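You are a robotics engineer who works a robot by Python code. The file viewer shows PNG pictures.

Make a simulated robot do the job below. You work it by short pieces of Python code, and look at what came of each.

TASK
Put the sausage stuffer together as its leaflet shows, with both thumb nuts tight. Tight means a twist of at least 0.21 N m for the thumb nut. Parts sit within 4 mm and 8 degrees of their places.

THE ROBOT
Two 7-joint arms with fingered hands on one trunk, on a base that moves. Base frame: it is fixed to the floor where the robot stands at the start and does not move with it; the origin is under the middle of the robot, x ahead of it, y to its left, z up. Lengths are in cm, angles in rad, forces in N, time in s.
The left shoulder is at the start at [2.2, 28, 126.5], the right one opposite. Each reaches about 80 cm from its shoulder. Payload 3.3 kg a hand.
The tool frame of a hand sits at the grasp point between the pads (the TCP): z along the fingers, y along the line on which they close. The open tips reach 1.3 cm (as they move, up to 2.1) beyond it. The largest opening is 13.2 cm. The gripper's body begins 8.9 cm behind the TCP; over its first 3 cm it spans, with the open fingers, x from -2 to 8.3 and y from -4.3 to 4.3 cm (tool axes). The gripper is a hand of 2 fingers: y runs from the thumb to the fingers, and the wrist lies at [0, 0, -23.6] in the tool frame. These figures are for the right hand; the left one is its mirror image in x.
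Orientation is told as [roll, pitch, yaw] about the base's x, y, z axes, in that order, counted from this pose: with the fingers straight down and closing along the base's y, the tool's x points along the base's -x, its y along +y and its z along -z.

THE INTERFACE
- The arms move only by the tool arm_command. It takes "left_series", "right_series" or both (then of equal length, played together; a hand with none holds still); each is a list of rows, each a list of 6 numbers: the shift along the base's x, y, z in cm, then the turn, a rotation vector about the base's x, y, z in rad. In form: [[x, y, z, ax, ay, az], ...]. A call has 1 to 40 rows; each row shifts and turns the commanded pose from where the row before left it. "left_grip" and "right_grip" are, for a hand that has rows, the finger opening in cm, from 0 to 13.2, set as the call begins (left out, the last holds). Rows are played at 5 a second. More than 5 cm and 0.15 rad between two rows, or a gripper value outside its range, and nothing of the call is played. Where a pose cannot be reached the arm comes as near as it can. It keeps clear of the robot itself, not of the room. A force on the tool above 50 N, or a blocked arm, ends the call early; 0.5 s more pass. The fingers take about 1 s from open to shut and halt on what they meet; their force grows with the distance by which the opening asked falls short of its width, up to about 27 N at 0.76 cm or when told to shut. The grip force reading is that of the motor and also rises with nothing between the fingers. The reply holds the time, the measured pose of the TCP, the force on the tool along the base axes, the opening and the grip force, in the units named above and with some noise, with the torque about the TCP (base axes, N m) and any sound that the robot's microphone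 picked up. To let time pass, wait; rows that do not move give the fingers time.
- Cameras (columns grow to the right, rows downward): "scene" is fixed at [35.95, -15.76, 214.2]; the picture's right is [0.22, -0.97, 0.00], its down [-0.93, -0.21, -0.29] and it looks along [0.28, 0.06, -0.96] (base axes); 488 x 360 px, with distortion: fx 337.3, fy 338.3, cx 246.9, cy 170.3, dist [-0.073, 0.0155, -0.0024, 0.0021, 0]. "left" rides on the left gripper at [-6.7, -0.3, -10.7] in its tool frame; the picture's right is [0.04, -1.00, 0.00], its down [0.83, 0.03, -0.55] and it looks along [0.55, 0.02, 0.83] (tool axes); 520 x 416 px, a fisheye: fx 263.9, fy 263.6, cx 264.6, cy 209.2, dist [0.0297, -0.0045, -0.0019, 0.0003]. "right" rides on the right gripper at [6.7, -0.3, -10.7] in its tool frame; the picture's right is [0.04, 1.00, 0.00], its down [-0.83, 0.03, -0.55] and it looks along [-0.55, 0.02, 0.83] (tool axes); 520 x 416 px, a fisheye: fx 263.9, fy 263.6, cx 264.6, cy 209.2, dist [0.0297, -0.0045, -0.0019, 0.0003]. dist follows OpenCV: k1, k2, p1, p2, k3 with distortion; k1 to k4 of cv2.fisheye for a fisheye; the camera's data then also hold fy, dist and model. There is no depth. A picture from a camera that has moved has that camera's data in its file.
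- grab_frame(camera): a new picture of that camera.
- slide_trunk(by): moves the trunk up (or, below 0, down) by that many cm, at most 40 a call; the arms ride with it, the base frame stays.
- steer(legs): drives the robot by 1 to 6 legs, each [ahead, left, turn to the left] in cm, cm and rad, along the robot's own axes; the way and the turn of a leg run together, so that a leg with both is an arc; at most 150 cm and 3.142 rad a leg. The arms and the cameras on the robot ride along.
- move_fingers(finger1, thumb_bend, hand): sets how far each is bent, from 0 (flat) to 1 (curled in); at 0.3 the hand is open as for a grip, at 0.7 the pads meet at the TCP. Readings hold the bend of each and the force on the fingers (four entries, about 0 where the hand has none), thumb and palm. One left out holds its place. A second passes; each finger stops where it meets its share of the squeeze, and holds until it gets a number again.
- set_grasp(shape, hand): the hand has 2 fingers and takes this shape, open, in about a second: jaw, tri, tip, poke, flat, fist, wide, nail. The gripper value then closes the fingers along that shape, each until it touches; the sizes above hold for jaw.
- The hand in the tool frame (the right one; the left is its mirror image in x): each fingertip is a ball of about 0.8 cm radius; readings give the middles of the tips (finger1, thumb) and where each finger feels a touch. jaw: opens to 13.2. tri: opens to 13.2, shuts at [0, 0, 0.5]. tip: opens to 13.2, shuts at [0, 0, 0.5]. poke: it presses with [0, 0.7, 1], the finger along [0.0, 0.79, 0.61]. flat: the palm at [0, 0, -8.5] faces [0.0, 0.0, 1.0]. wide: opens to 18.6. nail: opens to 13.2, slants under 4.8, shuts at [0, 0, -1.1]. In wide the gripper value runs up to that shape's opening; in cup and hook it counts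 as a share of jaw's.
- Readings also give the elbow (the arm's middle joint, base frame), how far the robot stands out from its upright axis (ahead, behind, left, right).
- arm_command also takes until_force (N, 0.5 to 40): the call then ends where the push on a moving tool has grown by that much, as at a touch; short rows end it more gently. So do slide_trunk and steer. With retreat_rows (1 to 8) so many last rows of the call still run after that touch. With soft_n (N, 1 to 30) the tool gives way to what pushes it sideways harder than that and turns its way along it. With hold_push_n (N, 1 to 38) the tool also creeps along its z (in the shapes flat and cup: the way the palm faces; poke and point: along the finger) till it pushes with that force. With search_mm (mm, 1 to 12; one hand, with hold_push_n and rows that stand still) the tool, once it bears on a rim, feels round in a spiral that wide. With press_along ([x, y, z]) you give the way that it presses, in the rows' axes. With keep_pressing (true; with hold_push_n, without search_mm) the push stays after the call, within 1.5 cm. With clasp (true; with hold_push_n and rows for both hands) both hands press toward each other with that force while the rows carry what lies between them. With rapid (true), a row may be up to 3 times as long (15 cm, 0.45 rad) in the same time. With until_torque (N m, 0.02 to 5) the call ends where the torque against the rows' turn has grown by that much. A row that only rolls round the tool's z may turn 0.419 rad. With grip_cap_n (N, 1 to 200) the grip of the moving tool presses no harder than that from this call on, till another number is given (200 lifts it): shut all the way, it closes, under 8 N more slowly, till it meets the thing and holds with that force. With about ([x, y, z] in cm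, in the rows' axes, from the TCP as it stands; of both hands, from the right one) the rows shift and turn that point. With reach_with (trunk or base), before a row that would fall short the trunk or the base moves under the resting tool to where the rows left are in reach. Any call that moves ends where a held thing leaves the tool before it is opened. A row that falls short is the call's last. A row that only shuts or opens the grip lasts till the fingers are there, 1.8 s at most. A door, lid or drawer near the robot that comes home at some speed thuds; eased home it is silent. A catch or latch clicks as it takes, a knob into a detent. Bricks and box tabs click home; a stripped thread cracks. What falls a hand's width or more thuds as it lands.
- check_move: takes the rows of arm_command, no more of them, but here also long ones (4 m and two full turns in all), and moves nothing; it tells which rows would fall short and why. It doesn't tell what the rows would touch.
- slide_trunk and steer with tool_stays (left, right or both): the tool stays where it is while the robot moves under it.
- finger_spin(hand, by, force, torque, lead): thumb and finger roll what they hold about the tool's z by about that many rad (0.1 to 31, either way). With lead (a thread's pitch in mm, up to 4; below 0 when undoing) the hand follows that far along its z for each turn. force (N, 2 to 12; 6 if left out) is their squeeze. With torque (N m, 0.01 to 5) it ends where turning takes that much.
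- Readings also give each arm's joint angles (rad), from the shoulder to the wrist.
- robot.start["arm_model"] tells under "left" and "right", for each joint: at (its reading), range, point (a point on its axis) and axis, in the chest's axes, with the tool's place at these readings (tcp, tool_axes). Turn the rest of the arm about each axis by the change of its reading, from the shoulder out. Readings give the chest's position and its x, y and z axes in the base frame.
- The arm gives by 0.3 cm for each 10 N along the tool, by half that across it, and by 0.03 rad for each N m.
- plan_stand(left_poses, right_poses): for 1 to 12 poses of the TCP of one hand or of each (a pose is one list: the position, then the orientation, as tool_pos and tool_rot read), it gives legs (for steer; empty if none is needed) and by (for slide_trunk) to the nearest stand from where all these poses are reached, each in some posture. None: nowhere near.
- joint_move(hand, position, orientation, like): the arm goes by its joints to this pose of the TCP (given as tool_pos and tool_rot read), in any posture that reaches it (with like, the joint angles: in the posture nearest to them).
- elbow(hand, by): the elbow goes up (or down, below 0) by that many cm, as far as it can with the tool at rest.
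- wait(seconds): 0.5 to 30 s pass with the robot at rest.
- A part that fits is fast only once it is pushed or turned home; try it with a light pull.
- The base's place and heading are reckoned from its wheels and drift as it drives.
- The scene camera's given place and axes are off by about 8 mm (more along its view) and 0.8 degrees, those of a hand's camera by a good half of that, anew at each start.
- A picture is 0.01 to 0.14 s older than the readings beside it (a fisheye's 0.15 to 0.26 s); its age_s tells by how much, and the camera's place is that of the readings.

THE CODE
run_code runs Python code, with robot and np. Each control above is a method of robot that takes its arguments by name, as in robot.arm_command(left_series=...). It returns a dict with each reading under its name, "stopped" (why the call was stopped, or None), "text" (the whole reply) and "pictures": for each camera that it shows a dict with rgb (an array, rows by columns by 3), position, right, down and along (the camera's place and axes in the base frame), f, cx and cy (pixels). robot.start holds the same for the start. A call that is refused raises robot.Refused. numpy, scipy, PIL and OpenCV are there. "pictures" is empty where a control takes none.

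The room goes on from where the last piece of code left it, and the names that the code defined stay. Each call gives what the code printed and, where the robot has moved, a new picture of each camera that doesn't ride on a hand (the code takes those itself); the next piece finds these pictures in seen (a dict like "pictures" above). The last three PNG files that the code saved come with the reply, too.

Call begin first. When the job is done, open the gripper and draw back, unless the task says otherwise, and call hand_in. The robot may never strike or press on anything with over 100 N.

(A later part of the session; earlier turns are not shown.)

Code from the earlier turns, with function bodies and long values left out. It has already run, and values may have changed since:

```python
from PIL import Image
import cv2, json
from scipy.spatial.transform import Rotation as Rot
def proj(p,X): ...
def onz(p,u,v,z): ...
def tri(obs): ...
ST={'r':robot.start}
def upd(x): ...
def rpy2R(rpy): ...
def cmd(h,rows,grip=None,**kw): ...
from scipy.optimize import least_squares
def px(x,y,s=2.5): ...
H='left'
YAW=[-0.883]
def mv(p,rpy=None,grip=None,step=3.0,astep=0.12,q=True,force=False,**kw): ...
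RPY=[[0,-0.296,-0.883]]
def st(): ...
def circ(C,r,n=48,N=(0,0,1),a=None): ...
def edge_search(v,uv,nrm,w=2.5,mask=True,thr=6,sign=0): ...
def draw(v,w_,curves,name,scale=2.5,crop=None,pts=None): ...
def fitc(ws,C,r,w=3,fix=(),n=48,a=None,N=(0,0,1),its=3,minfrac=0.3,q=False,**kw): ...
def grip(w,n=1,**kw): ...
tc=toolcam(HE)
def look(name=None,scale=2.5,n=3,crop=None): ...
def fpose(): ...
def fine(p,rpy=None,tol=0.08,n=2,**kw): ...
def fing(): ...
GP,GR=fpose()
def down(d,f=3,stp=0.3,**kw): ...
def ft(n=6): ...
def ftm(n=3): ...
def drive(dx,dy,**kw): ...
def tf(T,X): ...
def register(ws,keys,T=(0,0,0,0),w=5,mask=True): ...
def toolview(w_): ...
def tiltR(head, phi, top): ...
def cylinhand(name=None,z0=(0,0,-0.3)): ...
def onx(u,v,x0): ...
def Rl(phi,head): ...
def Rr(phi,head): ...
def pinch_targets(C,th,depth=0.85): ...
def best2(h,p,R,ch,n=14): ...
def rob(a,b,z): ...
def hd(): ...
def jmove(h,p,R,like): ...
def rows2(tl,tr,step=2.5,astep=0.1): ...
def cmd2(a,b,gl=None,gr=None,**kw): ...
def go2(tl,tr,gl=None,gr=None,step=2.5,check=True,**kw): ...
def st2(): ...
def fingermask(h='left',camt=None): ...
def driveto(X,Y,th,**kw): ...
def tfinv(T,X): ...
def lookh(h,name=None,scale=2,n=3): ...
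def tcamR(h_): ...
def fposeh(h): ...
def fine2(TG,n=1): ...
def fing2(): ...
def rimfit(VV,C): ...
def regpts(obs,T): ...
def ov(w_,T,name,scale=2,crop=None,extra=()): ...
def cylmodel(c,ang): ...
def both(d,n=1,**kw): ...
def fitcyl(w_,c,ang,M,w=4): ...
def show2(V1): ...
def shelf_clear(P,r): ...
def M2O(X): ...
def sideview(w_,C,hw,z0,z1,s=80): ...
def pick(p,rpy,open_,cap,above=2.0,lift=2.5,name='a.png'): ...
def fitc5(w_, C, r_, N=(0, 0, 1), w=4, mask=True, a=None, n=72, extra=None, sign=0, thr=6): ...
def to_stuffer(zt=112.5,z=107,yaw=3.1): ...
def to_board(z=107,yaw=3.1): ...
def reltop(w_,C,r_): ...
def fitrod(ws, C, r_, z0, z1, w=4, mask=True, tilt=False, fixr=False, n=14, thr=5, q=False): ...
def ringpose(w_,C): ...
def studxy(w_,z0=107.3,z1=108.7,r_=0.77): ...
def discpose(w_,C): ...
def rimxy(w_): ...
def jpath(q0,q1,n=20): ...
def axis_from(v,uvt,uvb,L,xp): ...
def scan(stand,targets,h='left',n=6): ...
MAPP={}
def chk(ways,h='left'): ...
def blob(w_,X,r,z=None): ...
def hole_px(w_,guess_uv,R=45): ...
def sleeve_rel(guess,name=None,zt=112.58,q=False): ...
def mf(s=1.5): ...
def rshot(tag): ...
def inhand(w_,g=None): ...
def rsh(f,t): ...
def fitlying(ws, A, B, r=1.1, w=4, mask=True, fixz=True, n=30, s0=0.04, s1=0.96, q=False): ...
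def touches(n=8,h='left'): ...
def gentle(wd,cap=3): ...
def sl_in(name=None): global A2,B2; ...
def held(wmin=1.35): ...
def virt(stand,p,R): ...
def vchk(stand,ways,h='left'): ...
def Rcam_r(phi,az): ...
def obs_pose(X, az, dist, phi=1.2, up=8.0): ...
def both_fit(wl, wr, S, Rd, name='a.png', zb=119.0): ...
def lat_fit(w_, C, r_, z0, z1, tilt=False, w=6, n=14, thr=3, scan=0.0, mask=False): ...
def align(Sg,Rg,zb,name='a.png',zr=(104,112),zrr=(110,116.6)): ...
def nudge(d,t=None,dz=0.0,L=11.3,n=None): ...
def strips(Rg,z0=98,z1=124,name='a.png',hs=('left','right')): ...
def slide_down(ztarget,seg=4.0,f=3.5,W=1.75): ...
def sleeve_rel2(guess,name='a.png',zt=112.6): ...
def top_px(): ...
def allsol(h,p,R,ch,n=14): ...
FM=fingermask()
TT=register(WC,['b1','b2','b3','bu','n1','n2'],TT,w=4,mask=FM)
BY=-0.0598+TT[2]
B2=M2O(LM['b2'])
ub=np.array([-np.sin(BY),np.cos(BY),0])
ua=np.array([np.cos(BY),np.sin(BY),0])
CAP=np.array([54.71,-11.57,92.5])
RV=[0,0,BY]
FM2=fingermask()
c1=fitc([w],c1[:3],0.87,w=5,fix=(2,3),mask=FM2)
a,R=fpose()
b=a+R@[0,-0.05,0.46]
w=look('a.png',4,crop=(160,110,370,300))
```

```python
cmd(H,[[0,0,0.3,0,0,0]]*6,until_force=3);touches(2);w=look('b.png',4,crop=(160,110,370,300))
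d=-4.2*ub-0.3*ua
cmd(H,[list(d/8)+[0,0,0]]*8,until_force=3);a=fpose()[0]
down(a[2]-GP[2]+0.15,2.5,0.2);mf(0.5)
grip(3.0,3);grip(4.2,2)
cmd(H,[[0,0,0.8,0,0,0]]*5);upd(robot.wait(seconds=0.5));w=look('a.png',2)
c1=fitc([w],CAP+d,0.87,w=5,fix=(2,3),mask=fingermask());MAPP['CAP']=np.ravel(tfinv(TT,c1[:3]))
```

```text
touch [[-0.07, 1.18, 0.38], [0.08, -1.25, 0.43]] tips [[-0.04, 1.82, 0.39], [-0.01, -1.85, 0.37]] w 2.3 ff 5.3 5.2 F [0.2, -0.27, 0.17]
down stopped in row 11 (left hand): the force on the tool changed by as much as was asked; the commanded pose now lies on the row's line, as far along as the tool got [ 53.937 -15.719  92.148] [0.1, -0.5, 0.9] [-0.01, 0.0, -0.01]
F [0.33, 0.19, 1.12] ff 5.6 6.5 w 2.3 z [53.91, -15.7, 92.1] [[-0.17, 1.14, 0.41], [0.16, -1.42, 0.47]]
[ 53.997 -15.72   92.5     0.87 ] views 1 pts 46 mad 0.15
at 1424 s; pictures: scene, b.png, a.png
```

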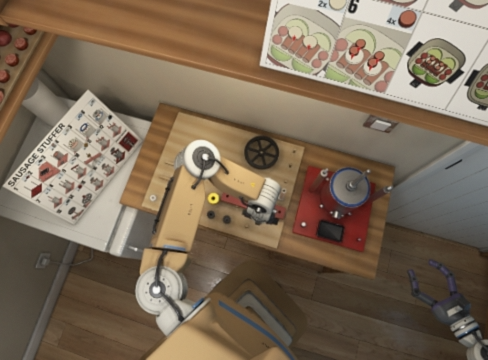

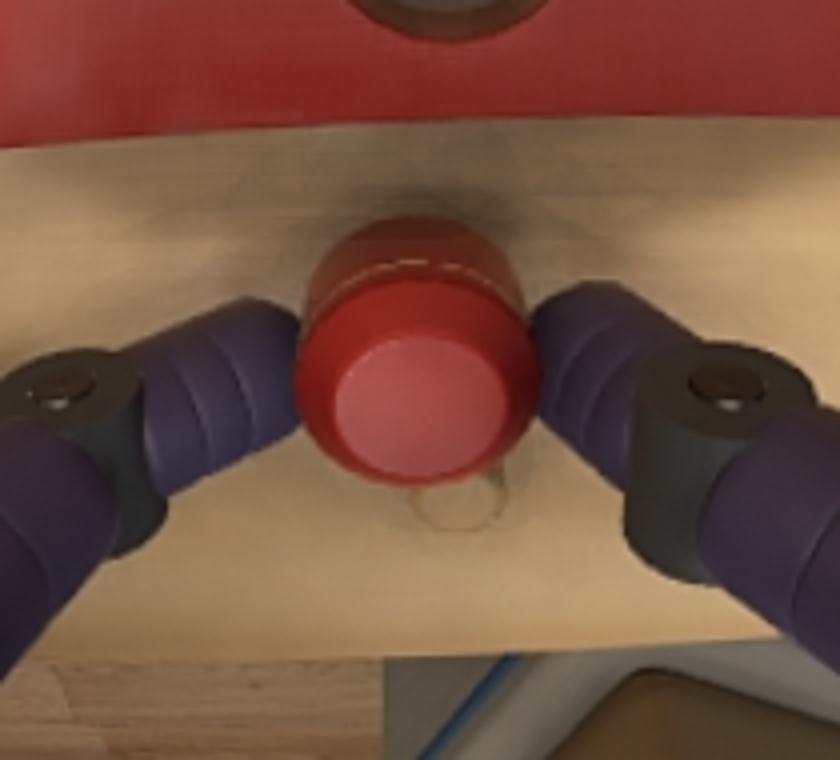

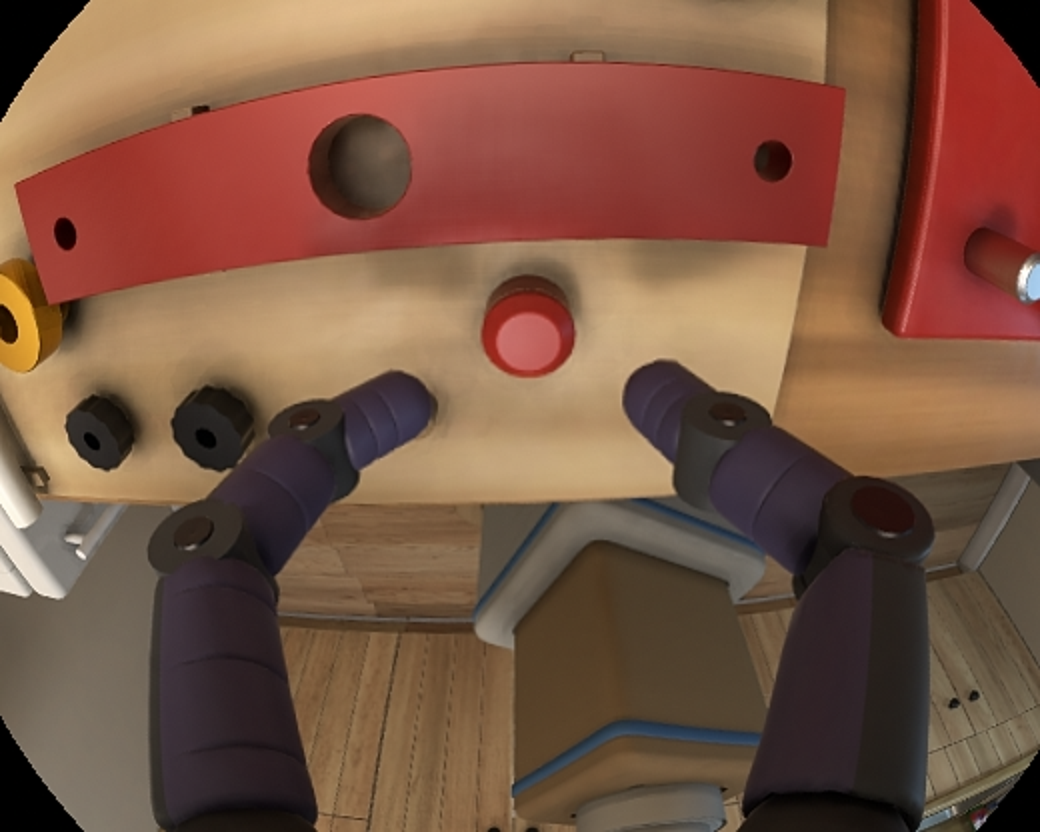

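```python
mv([56,-12,108],RV,until_force=4);st()
YB=BY-np.pi/2+2*np.pi;PB=0.87;Rb=rpy2R([0,-PB,YB])
ways=[([56,-12,108],rpy2R([0,0,1.5])),([56,-12,108],rpy2R([0,0,3.0])),([57,-12,108],rpy2R([0,-0.45,3.8])),([58,-12,106],Rb),([59.3,-12.1,92.6],Rb),([59.3,-12.1,112],Rb),([59,-30,116],Rb),([68.3,-41.5,115],Rb)]
chk(ways)
for stand in [(14,-20,-0.596),(15,-24,-0.596),(14,-20,-0.596,132)]: vchk(stand,ways)
```

```text
left t 1429.8 pos [55.82, -12.08, 108.05] rot [0.001, 0.002, -0.081] F [0.5, 0.5, -0.4] M [0.02, -0.04, 0.04] w 4.36 gf 0.0 stop: None
left q [1.927, 0.873, -2.063, 2.124, -1.271, 0.08, -1.421] elbow [56.0, 7.45, 144.74] chest [11.2, -21.1, 138.53]
shelf 9.1
every row is in reach
(14, -20, -0.596) every row is in reach
(15, -24, -0.596) every row is in reach
(14, -20, -0.596, 132) left hand would fall short: row 7 (row 7: joint 5, 7 at its end (1 is at the shoulder); short by 3.4 cm and 0.0 rad; another posture of the arm reaches the last pose; with reach_with the robot looks for a place from which the rows are in reach)
at 1430 s; pictures: scene
```

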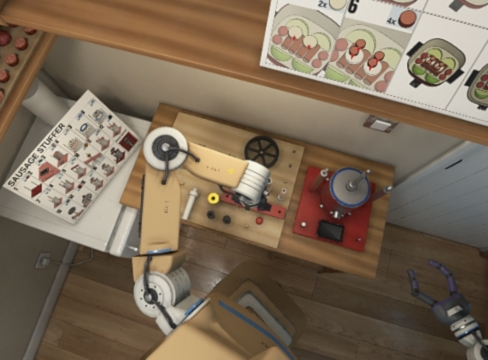

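```python
RB=[0,-PB,YB]
mv([56,-12,108],[0,0,3.0],grip=5.4,astep=0.14)
mv([57,-12,108],[0,-0.45,3.8]);mv([58.5,-12,104],RB,until_force=4);st()
upd(robot.wait(seconds=0.5));w=look('a.png',2);FM=fingermask();MASK=FM
ways=[([59.3,-12.1,92.6],Rb),([59.3,-12.1,112],Rb),([59,-30,116],Rb),([68.3,-41.5,115],Rb)]
chk(ways)
for cz in (138.5,143,147):
    vchk((11.17,-21.01,-0.596,cz),[([59.3,-12.1,112],Rb),([60,-25,127],Rb),([68.3,-41.5,127],Rb),([68.3,-41.5,115],Rb)])
```

```text
left t 1439.8 pos [58.48, -12.02, 103.93] rot [-0.002, -0.869, -1.65] F [0.1, 0.0, 0.3] M [-0.03, 0.02, 0.01] w 5.45 gf 0.0 stop: None
left q [1.293, 1.503, -1.923, 1.897, -0.311, 0.37, 2.471] elbow [47.58, 22.75, 136.62] chest [11.28, -20.96, 138.77]
shelf 20.1
every row is in reach
(11.17, -21.01, -0.596, 138.5) every row is in reach
(11.17, -21.01, -0.596, 143) every row is in reach
(11.17, -21.01, -0.596, 147) every row is in reach
at 1441 s; pictures: scene, a.png
```

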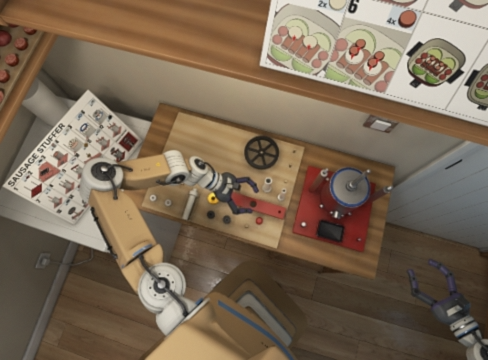

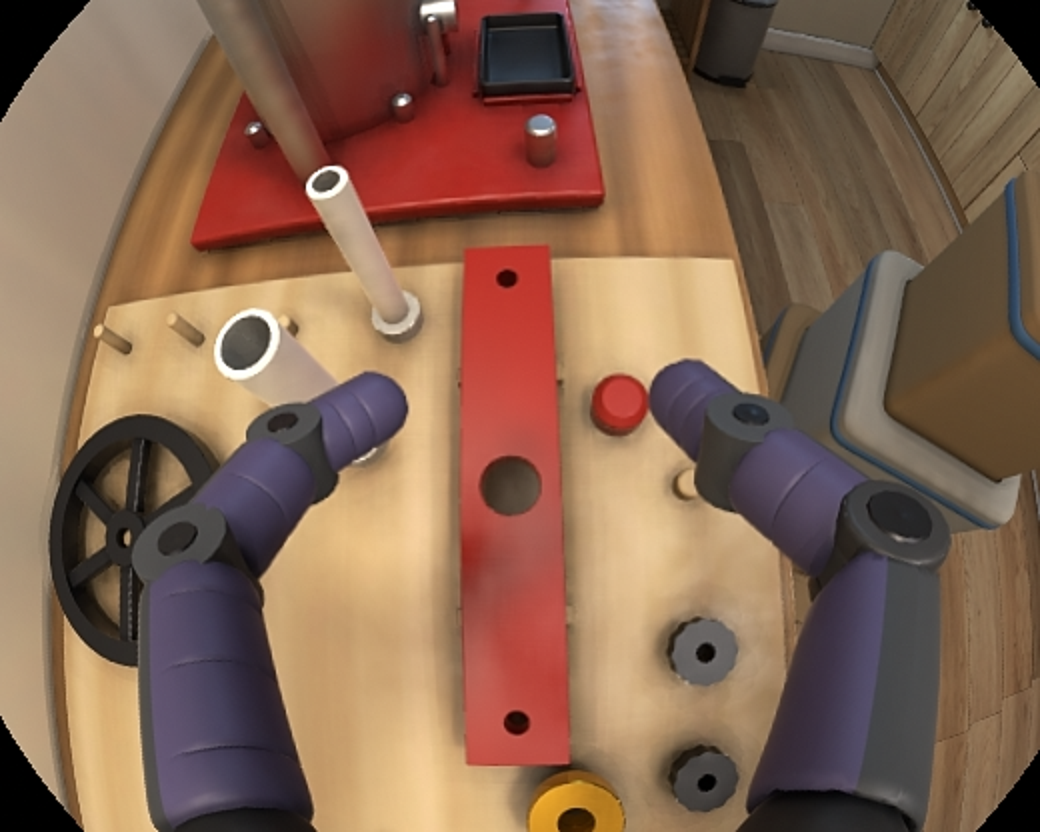

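```python
def bar_model():
    P=[];T_=[]
    for c,r_,n in ((0,1.26,32),(9.81,0.5,16),(-9.81,0.5,16)):
        a=np.linspace(0,2*np.pi,n,endpoint=False);P.append(np.c_[r_*np.cos(a),c+r_*np.sin(a),0*a]);T_.append(np.c_[-np.sin(a),np.cos(a),0*a])
    s_=np.linspace(-11,11,23)
    for x_ in (-2.04,2.04): P.append(np.c_[x_+0*s_,s_,0*s_]);T_.append(np.tile([0,1.,0],(23,1)))
    s_=np.linspace(-1.7,1.7,8)
    for y_ in (-11.68,11.68): P.append(np.c_[s_,y_+0*s_,0*s_]);T_.append(np.tile([1.,0,0],(8,1)))
    return np.vstack(P),np.vstack(T_)
BM=bar_model()
def fitmodel(ws,M,p,R,free=(0,1,2,3,4,5),w=5,mask=True,thr=6,q=False,name=None):
    p=np.array(p,float);t=np.zeros(6);free=list(free)
    def X(t): Rn=R@Rot.from_rotvec(t[3:]).as_matrix();return p+R@t[:3],Rn
    for ww in (w,max(2,w/2),1.5):
        E=[];pp,Rn=X(t)
        for w_ in ws:
            P=pp+M[0]@Rn.T;uv=proj(w_,P);tt=proj(w_,P+0.02*M[1]@Rn.T)-uv;tt/=np.linalg.norm(tt,axis=1)[:,None];nr=np.c_[tt[:,1],-tt[:,0]]
            e,ok=edge_search(w_,uv,nr,w=ww,mask=mask,thr=thr);E.append((w_,ok,e,nr))
        def rs(x):
            y=t.copy();y[free]=x;pp,Rn=X(y);return np.concatenate([((proj(w_,pp+M[0]@Rn.T)-e)*nr).sum(1)[ok] for w_,ok,e,nr in E]+[y*0.05])
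        so=least_squares(rs,t[free],loss='cauchy',f_scale=0.4);t[free]=so.x
    pp,Rn=X(t)
    if not q: print('fit',pp.round(2),Rot.from_matrix(Rn).as_euler('xyz').round(3),[int(e[1].sum()) for e in E],np.median(np.abs(so.fun)).round(2))
    if name: draw(ws[0],ws[0],[pp+M[0]@Rn.T],name,2.4)
    return pp,Rn
Rz=lambda a:Rot.from_euler('z',a).as_matrix()
bp,bR=fitmodel([w],BM,B2,Rz(BY),free=(0,1,5),w=6,mask=FM)
tg=np.array([bp[0],bp[1],92.4])-0.46*Rb[:,2]
mv(tg+[0,0,2.5],RB,step=1.5,until_force=3);fine(tg+[0,0,2.5],n=1)
w=look();bp,bR=fitmodel([w],BM,bp,bR,free=(0,1,2,5),w=6,mask=FM,name='a.png')
a,R=fpose();b=a+R@[0,-0.05,0.46];print('balls rel bar',bR.T@(b-bp),'yaw',np.arctan2(*(bR.T@R[:,1])[1::-1]))
```

```text
fit [ 59.43 -12.45  93.04] [ 0.     0.    -0.081] [126] 0.3
fine [ 59.514 -11.921  95.263] err [-0.06  -0.179 -0.066] rot [-0.004 -0.001 -0.001]
fit [ 59.36 -12.29  93.18] [ 0.     0.    -0.081] [109] 0.37
balls rel bar [0.067 0.017 1.791] yaw -0.0007442312856707241
at 1446 s; pictures: scene, a.png
```

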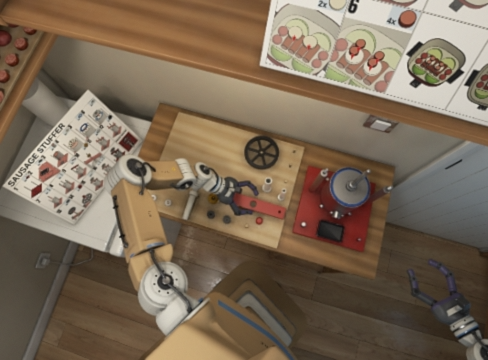

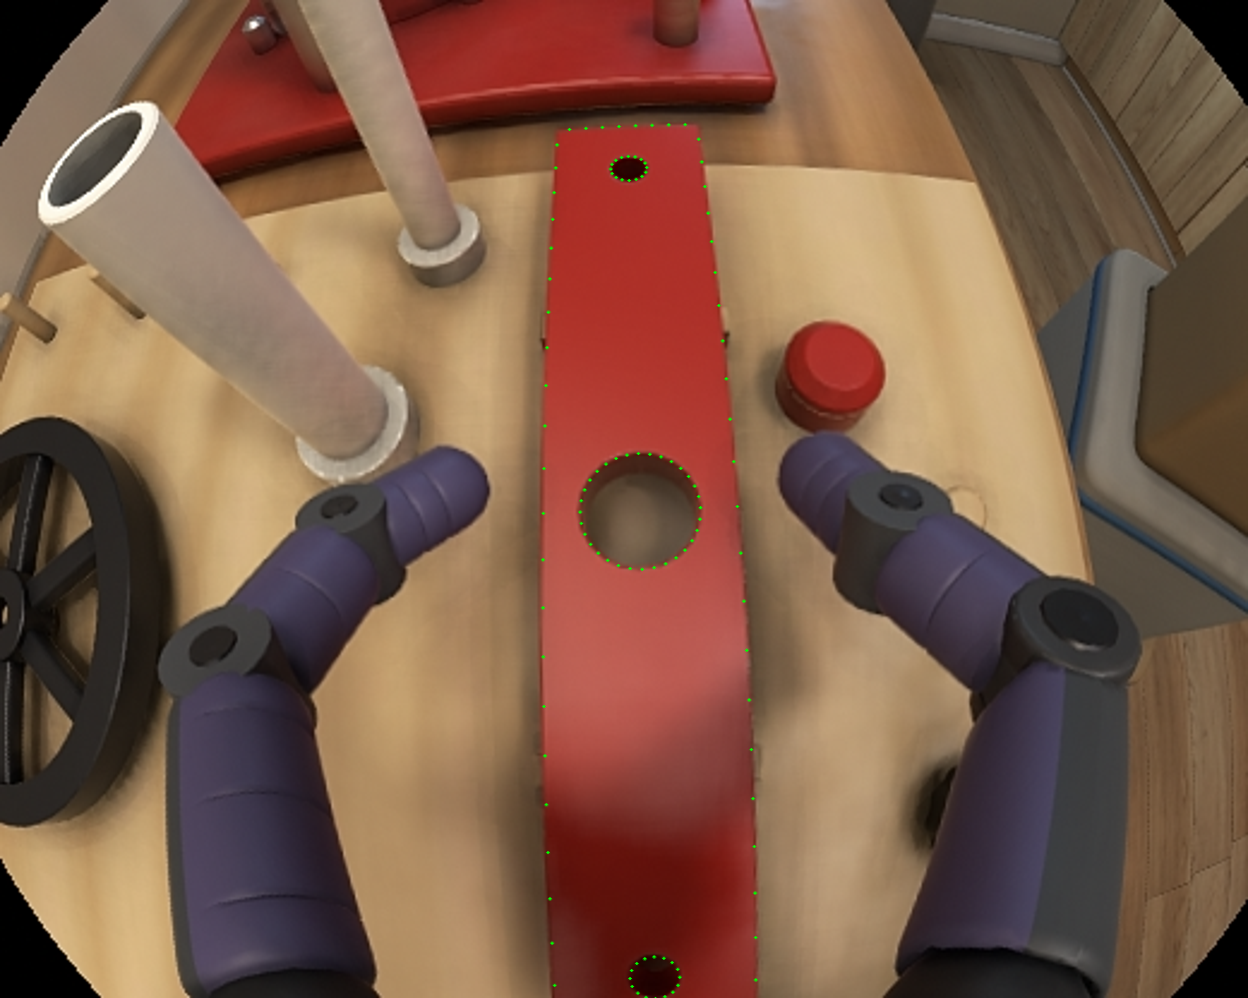

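```python
BALL=np.array([0,-0.05,0.58])
def bar_rel(free=(0,1,2,5),name=None):
    global bp,bR
    w_=look();bp,bR=fitmodel([w_],BM,bp,bR,free=free,w=6,mask=fingermask(),name=name)
    a,R=fpose();rel=bR.T@(a+R@BALL-bp);print('balls rel bar',rel.round(2));return rel
rel=bR.T@(a+R@BALL-bp)
d=bR@(np.array([0,0,-0.6])-rel);x=cmd(H,[list(d/6)+[0,0,0]]*6,until_force=3);print(x['stopped'])
bp=bp+[0,0,0];rel=bar_rel(name='a.png')
for k in range(3):
    e=np.array([0,0,-0.6])-rel
    if abs(e[1])<0.06 and abs(e[0])<0.15 and abs(e[2])<0.12: break
    cmd(H,[list(bR@e*0.8)+[0,0,0]]);rel=bar_rel(name='a.png')
```

```text
None
fit [ 59.3  -12.32  93.14] [ 0.    0.   -0.08] [95] 0.39
balls rel bar [-0.01 -0.09 -0.62]
fit [ 59.35 -12.32  93.12] [ 0.     0.    -0.079] [95] 0.37
balls rel bar [ 0.   -0.02 -0.68]
at 1449 s; pictures: scene, a.png
```

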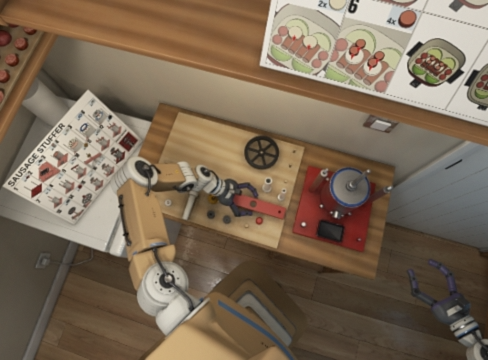

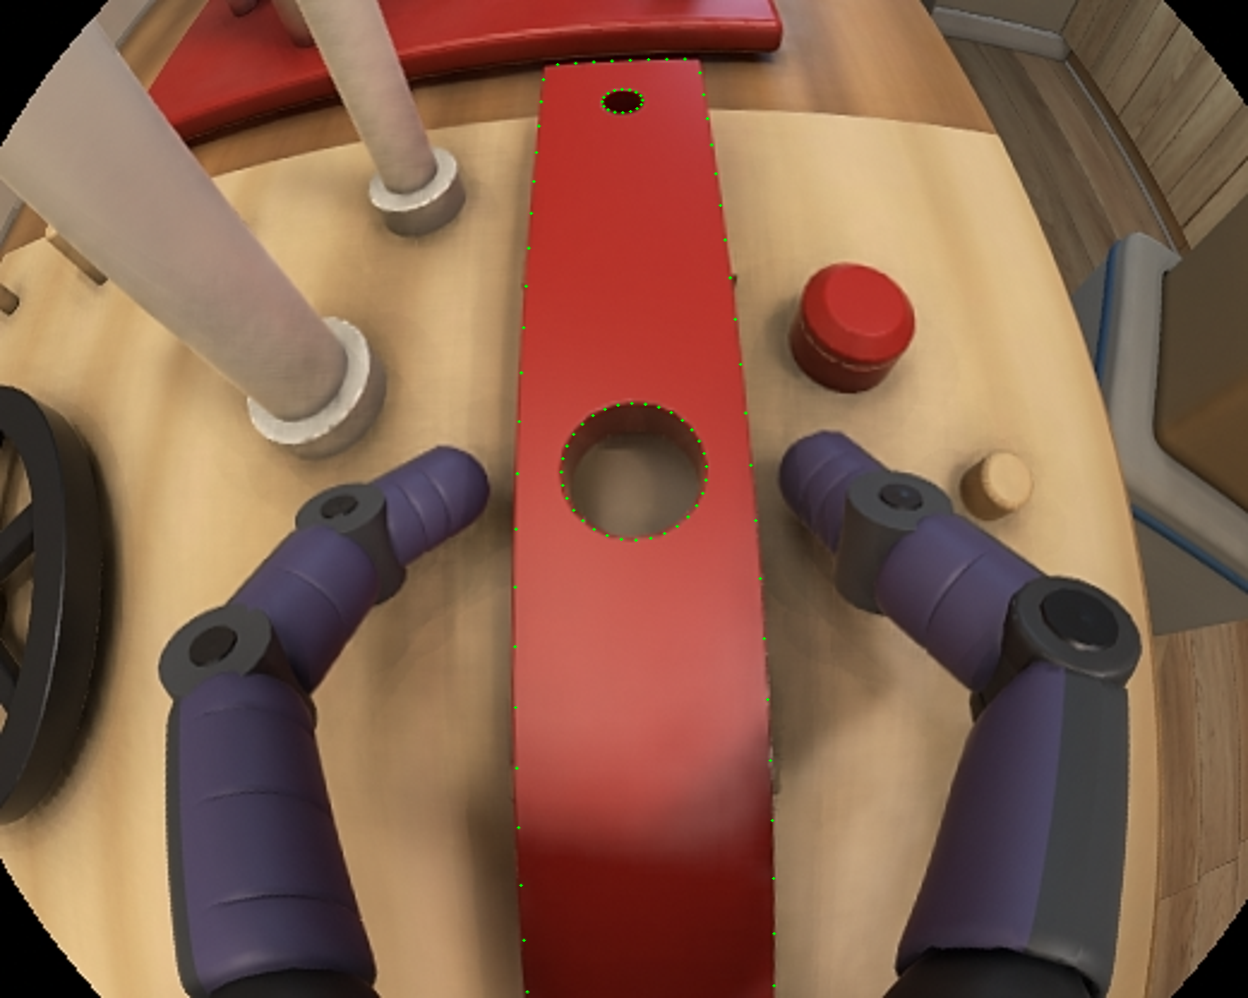

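```python
gentle(4.08);touches(3)
for c in (6,10,15,20,26): grip(0,3,grip_cap_n=c)
grip(0,8,grip_cap_n=26);touches(4);ALL=(0,1,2,3,4,5);rel=bar_rel(ALL)
GP[:]=fpose()[0]
cmd(H,[[0,0,0.15,0,0,0]]*8);touches(4);print(ST['r']['left_moment']);bp=bp+fpose()[0]-GP;rel=bar_rel(ALL,'a.png')
```

```text
touch [[-0.05, 2.11, 0.53], [0.01, -2.07, 0.38]] tips [[0.07, 2.75, 0.44], [0.0, -2.86, 0.39]] w 4.03 ff 2.6 2.5 F [-0.21, -0.31, -0.05]
touch [[-0.02, 2.08, 0.48], [-0.02, -2.09, 0.42]] tips [[-0.02, 2.58, 0.55], [-0.05, -2.59, 0.44]] w 3.75 ff 24.1 24.8 F [-0.85, -0.09, -0.01]
fit [ 59.39 -12.26  93.23] [ 0.01   0.002 -0.086] [92] 0.21
balls rel bar [-0.05 -0.09 -0.8 ]
touch [[-0.0, 2.11, 0.5], [-0.02, -2.1, 0.41]] tips [[-0.02, 2.58, 0.55], [-0.05, -2.59, 0.44]] w 3.75 ff 24.5 24.6 F [-0.01, 0.01, -3.72]
[0.05, 0.02, 0.01]
fit [ 59.44 -12.23  94.47] [ 0.018  0.007 -0.087] [92] 0.18
balls rel bar [-0.05 -0.09 -0.79]
at 1468 s; pictures: scene, a.png
```

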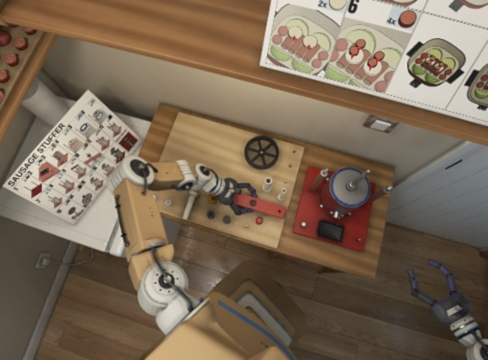

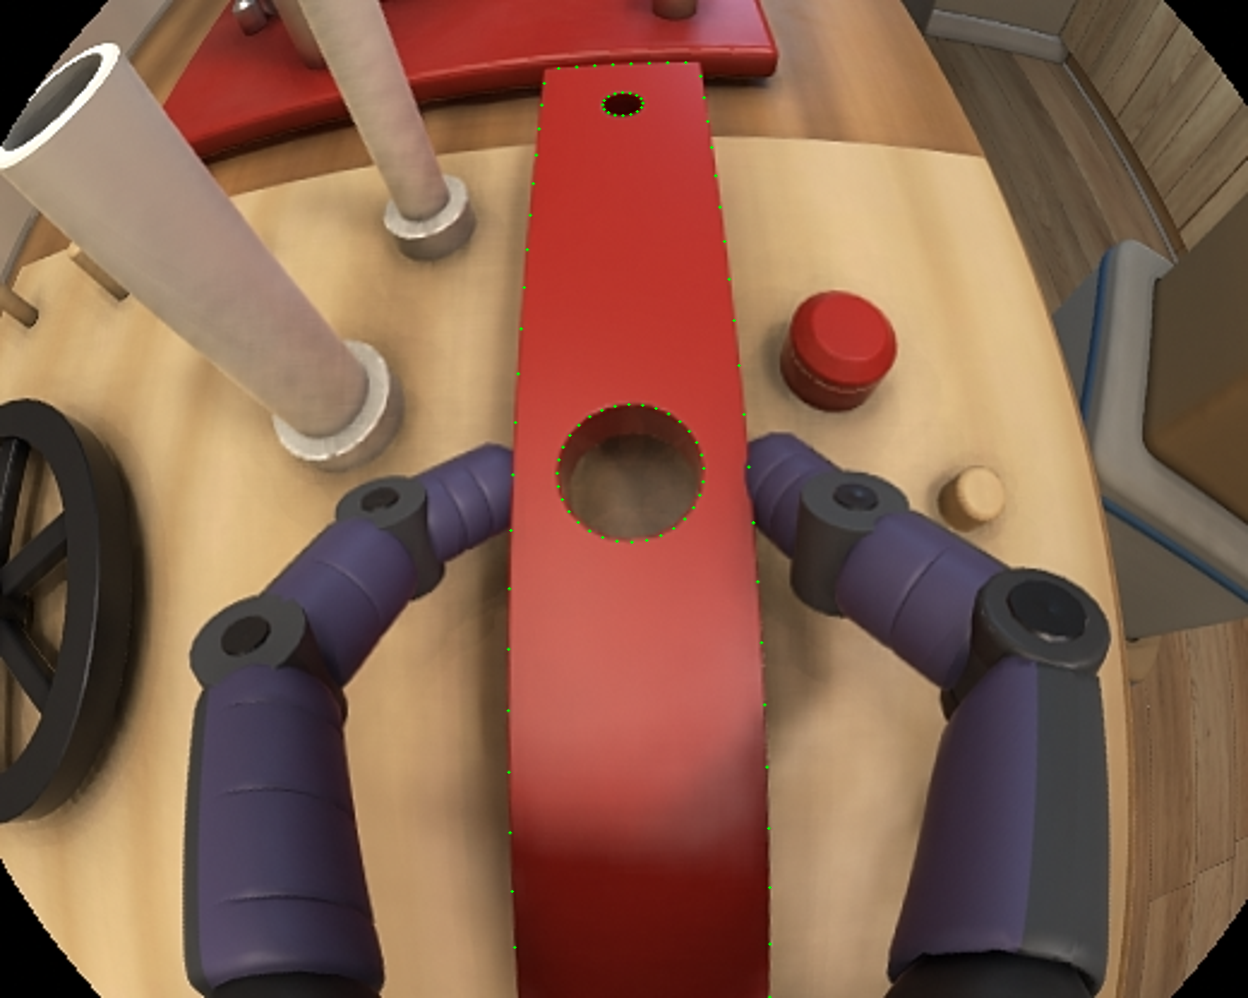

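```python
a,R=fpose();BT=[R.T@(bp-a),R.T@bR]
def bar_in(name=None,mask=None,w_=None):
    w_=w_ or look();tv=toolview(w_);p_,R_=fitmodel([tv],BM,BT[0],BT[1],w=5,mask=fingermask() if mask is None else mask,q=True,name=name);BT[:]=[p_,R_]
    a,R=fpose();P=a+R@p_;Rw=R@R_;print('bar',P.round(2),Rot.from_matrix(Rw).as_euler('xyz').round(3),'in tool',p_.round(2),'w',ST['r']['left_width']);return w_,P,Rw
RPY[0]=RB;YAW[0]=YB
mv([59.4,-12,104],RB,step=0.6);held(3.4);bar_in()
mv([59.4,-13,119],RB,step=0.6);held(3.4);bar_in()
x=upd(robot.slide_trunk(by=5,until_force=10));held(3.4);bar_in()
mv([59.4,-16,127.8],RB,step=0.6);held(3.4);w,P,Rw=bar_in('a.png');st()
```

```text
bar [ 59.45 -12.14 104.59] [ 0.016 -0.001 -0.087] in tool [-0.55  0.01  0.03] w 3.75
bar [ 59.37 -13.51 119.25] [ 0.02  -0.003 -0.082] in tool [-0.54 -0.    0.06] w 3.66
bar [ 59.46 -13.42 124.23] [ 0.025 -0.005 -0.084] in tool [-0.53 -0.    0.06] w 3.66
bar [ 59.34 -16.46 128.19] [ 0.026 -0.005 -0.082] in tool [-0.54 -0.    0.03] w 3.66
left t 1485.6 pos [59.38, -16.12, 127.87] rot [0.002, -0.87, -1.656] F [-0.2, 0.4, -3.0] M [-0.02, -0.02, 0.01] w 3.66 gf 25.6 stop: None
left q [1.534, 1.539, -1.333, 2.094, -0.911, 0.449, 2.868] elbow [47.32, 23.45, 144.37] chest [11.34, -20.81, 143.75]
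shelf 5.1
at 1486 s; pictures: scene, a.png
```

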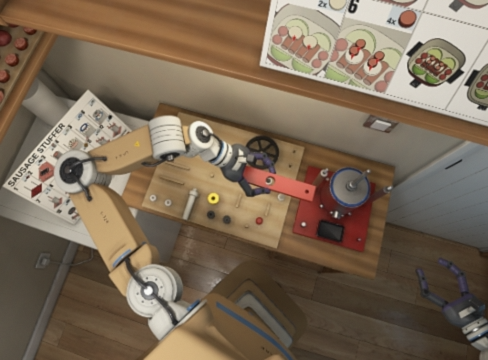

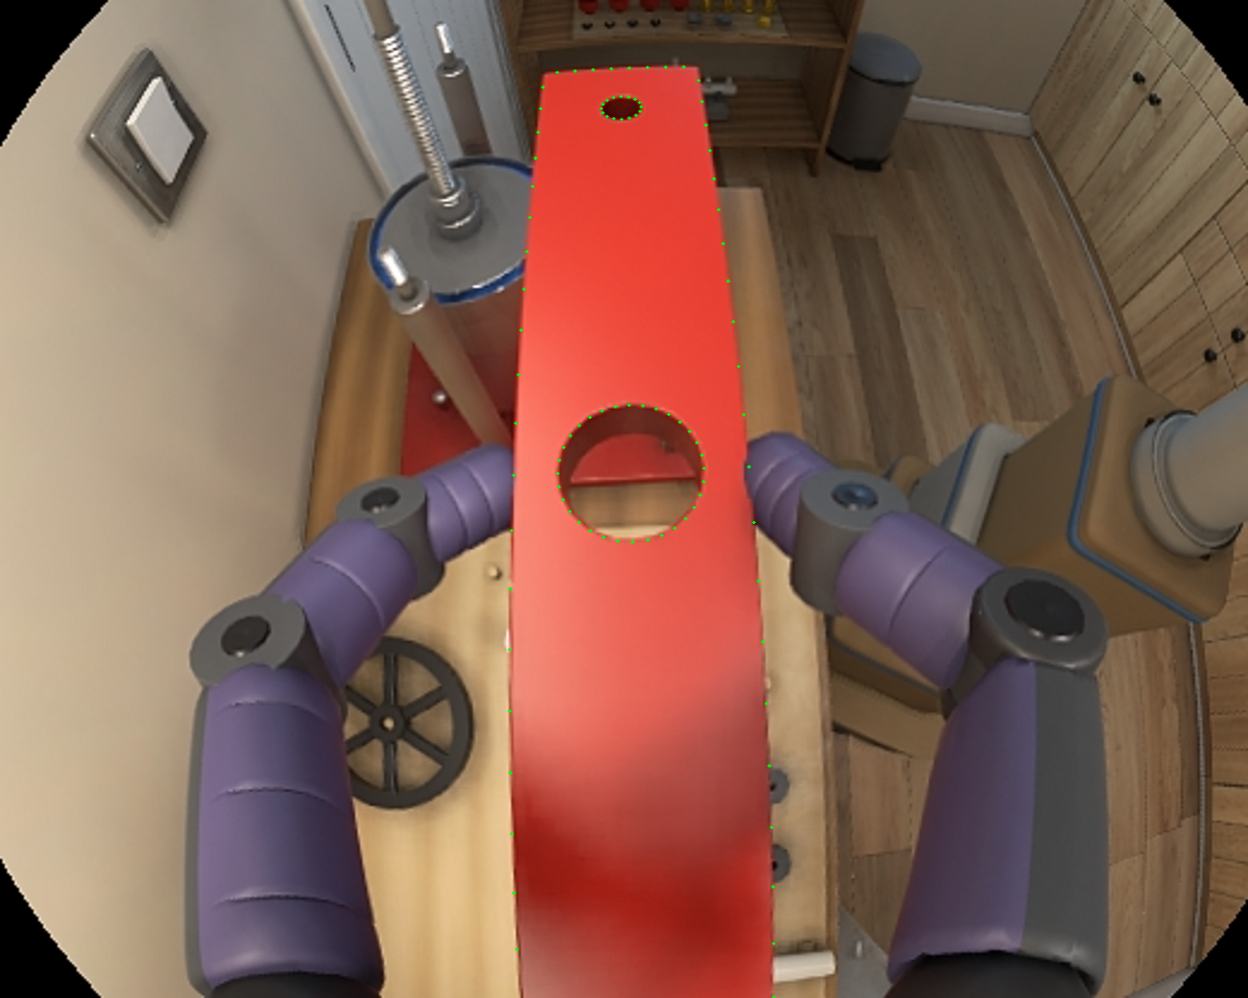

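```python
mv([61.5,-29,127.8],RB,step=0.6);held(3.4);V1,P,Rw=bar_in('a.png');st()
mv([64,-40,127.8],RB,step=0.6);held(3.4);V2,P,Rw=bar_in('b.png');st()
```

```text
bar [ 61.7  -29.54 128.17] [ 0.032  0.003 -0.084] in tool [-0.53  0.01  0.05] w 3.65
left t 1492.7 pos [61.72, -29.13, 127.77] rot [0.004, -0.868, -1.656] F [-0.2, -0.4, -3.2] M [-0.02, -0.01, 0.02] w 3.65 gf 26.0 stop: None
left q [1.524, 1.091, -1.321, 1.878, -0.918, 0.236, 2.986] elbow [55.04, 12.99, 143.59] chest [11.4, -21.09, 143.63]
shelf 4.3
bar [ 63.68 -40.36 128.21] [ 0.036  0.009 -0.086] in tool [-0.53  0.    0.03] w 3.65
left t 1499.4 pos [63.74, -40.07, 127.79] rot [-0.01, -0.869, -1.646] F [-0.6, -0.1, -2.4] M [0.0, 0.0, -0.01] w 3.65 gf 26.0 stop: None
left q [1.595, 0.717, -1.405, 1.503, -0.901, 0.213, 2.971] elbow [57.33, 2.05, 144.26] chest [11.25, -21.12, 143.27]
shelf 4.1
at 1499 s; pictures: scene, a.png, b.png
```

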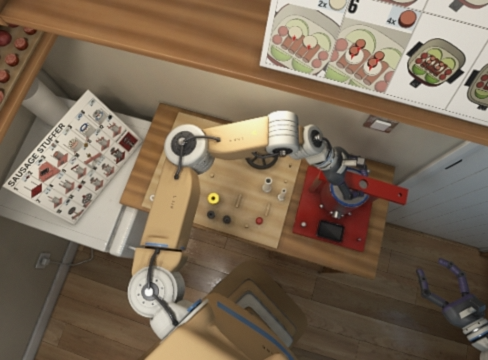

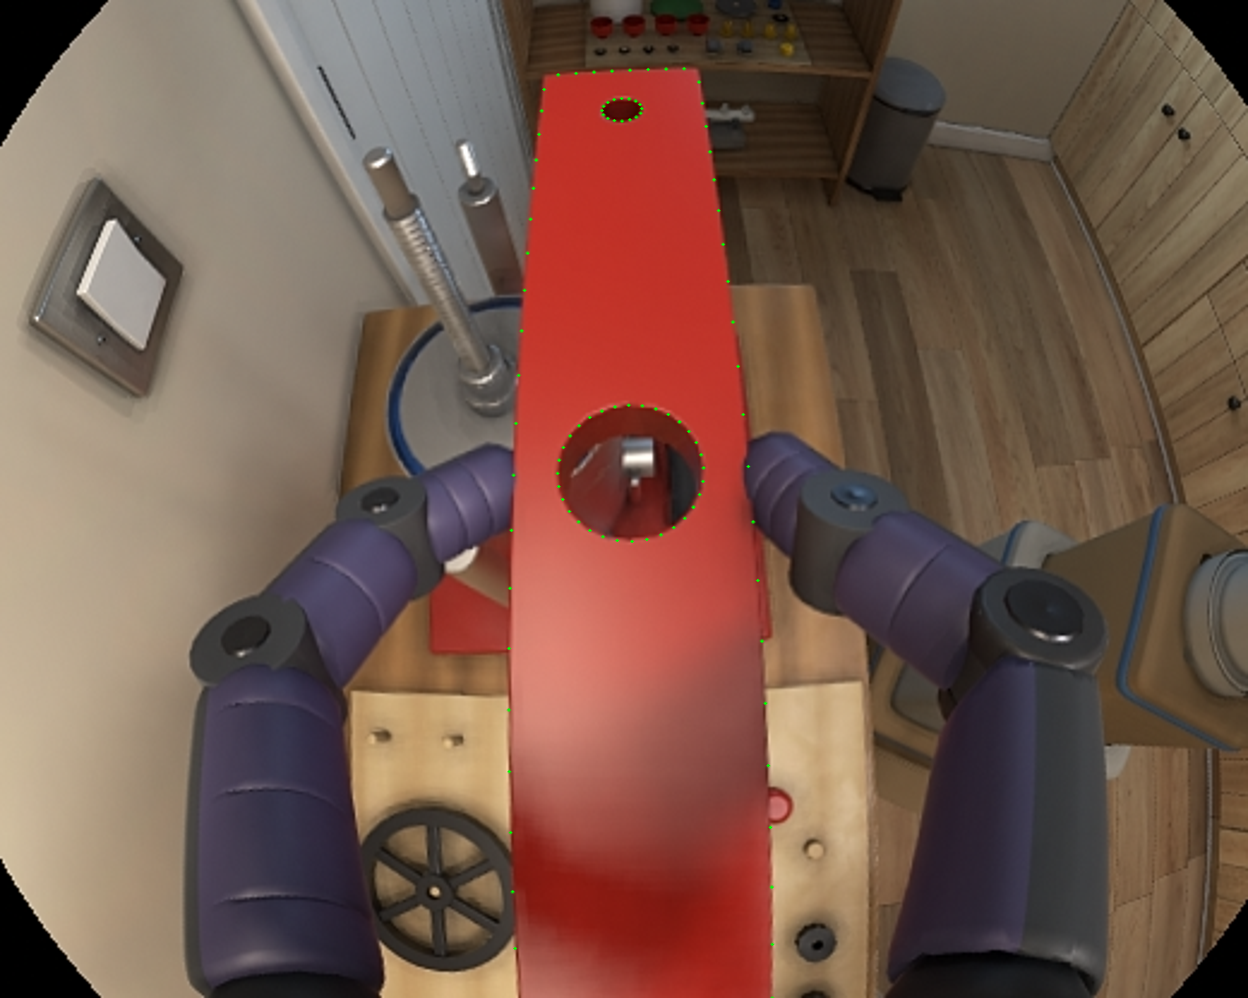

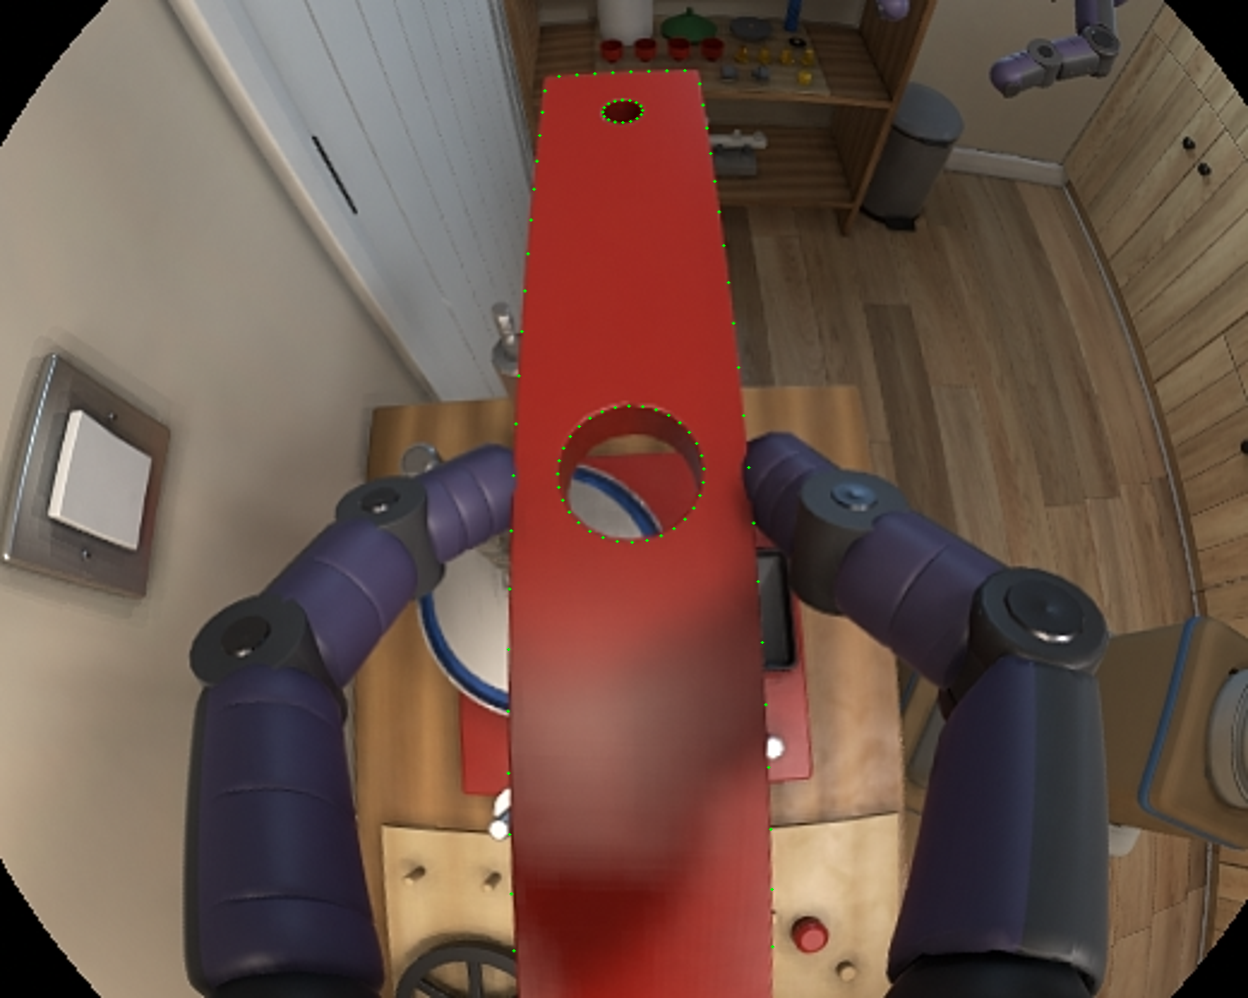

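```python
rl=onz(V2,*px(499,829,2.4),117.2);rr=onz(V2,*px(502,308,2.4),117.15);sp=onz(V2,*px(421,460,2.4),125.15)
print(rl,rr,sp,np.linalg.norm(rl-rr),(rl+rr)/2,np.arctan2(-(rl-rr)[0],(rl-rr)[1]))
print(tri([(V1,*px(464,145,2.4)),(V2,*px(502,308,2.4))]),tri([(V1,*px(377,158,2.4)),(V2,*px(421,460,2.4))]))
def barmask():
    M=fingermask();c=np.array([[-2.25,-11.9,0],[2.25,-11.9,0],[2.25,11.9,0],[-2.25,11.9,0]]);pts=np.vstack([np.linspace(c[i],c[(i+1)%4],20) for i in range(4)])
    uv=proj(tc,BT[0]+pts@BT[1].T);cv2.fillPoly(M,[np.clip(uv,-2000,2000).round().astype(np.int32)],1);return M
dc=fitc([V2],[sp[0],sp[1],107.6],5.62,w=4,fix=(2,3),n=120,mask=barmask(),minfrac=0.05)
draw(V2,V2,[circ(dc[:3],5.62),circ(rl,0.39),circ(rr,0.39),circ(sp,0.5),circ([rl[0],rl[1],113.7],1.1),circ([rr[0],rr[1],113.7],1.1)],'a.png',4.5,crop=(150,110,260,360))
```

```text
[ 69.301 -32.308 117.2  ] [ 67.998 -51.925 117.15 ] [ 68.488 -42.314 125.15 ] 19.660221279308836 [ 68.649 -42.117 117.175] -0.06633771447748243
(array([ 68.12, -52.19, 116.77]), [0.05, 0.05]) (array([ 68.57, -42.33, 125.11]), [0.06, 0.06])
[ 68.595 -42.288 107.6     5.62 ] views 1 pts 12 mad 0.08
at 1499 s; pictures: a.png
```

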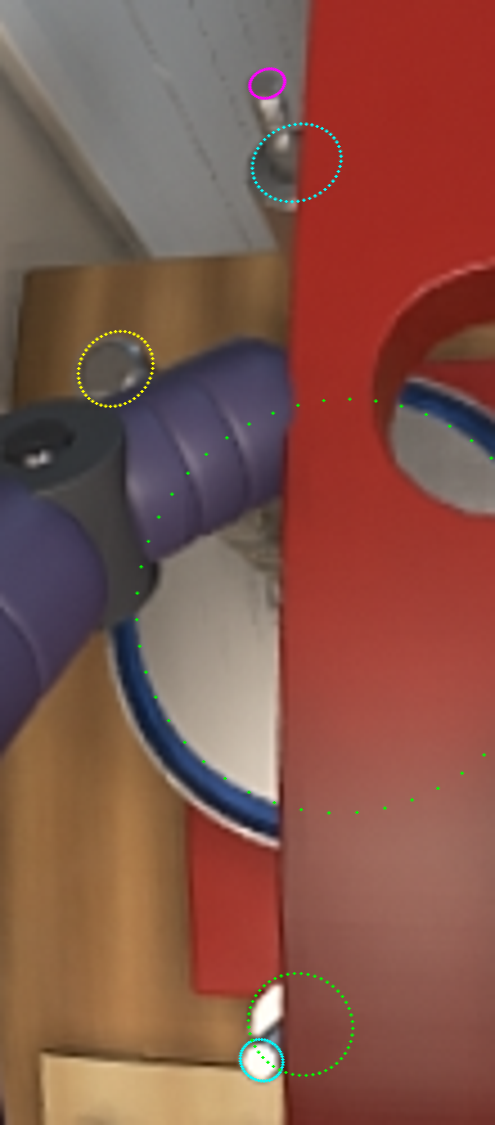

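```python
def bar_to(P1,yaw,P,Rw,step=0.5,level=True,**kw):
    Rt=Rz(yaw);rv=Rot.from_matrix(Rt@Rw.T).as_rotvec()
    if not level: rv[:2]=0
    a,R=fpose();a1=np.array(P1,float)+Rot.from_rotvec(rv).apply(a-P);d=a1-a;n=int(max(1,np.ceil(np.linalg.norm(d)/step),np.ceil(np.linalg.norm(rv)/0.02)))
    x=cmd(H,[list(d/n)+list(rv/n)]*n,**kw);held(3.4)
    if x['stopped']: print(x['stopped'])
    return x
bar_to([68.55,-42.28,127.6],-0.068,P,Rw,until_force=3);upd(robot.wait(seconds=0.5))
w,P,Rw=bar_in();st()
sp2=fitc([w],[68.5,-42.3,125.15],0.47,w=5,fix=(2,3),mask=False,minfrac=0.2)
draw(w,w,[circ(sp2[:3],0.5),circ(P,1.27),circ(P-1.5*Rw[:,2],1.27)],'a.png',8,crop=(205,140,325,260))
p_,R_=obs_pose([68.6,-42.2,117.5],0.0,21,1.4,5);print(p_);chk([(p_+[-5,-5,0],R_),(p_,R_)],'right')
```

```text
bar [ 68.72 -42.24 127.37] [-0.003 -0.015 -0.064] in tool [-0.52 -0.    0.07] w 3.65
left t 1503.2 pos [68.82, -41.89, 127.08] rot [0.015, -0.908, -1.645] F [0.9, 0.1, -3.5] M [0.06, -0.01, 0.03] w 3.65 gf 26.1 stop: None
left q [1.583, 0.614, -1.438, 1.201, -0.852, 0.316, 2.812] elbow [57.15, -0.86, 143.88] chest [11.27, -21.14, 143.27]
shelf 5.6
[ 68.506 -42.273 125.15    0.47 ] views 1 pts 43 mad 0.95
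[ 57.006 -42.5   114.079]
right hand would fall short: row 1, 2 (row 1: joint 3, 7 at its end (1 is at the shoulder); short by 17.0 cm and 0.593 rad; another posture of the arm reaches the last pose; with reach_with the robot looks for a place from which the rows are in reach)
at 1503 s; pictures: scene, a.png
```

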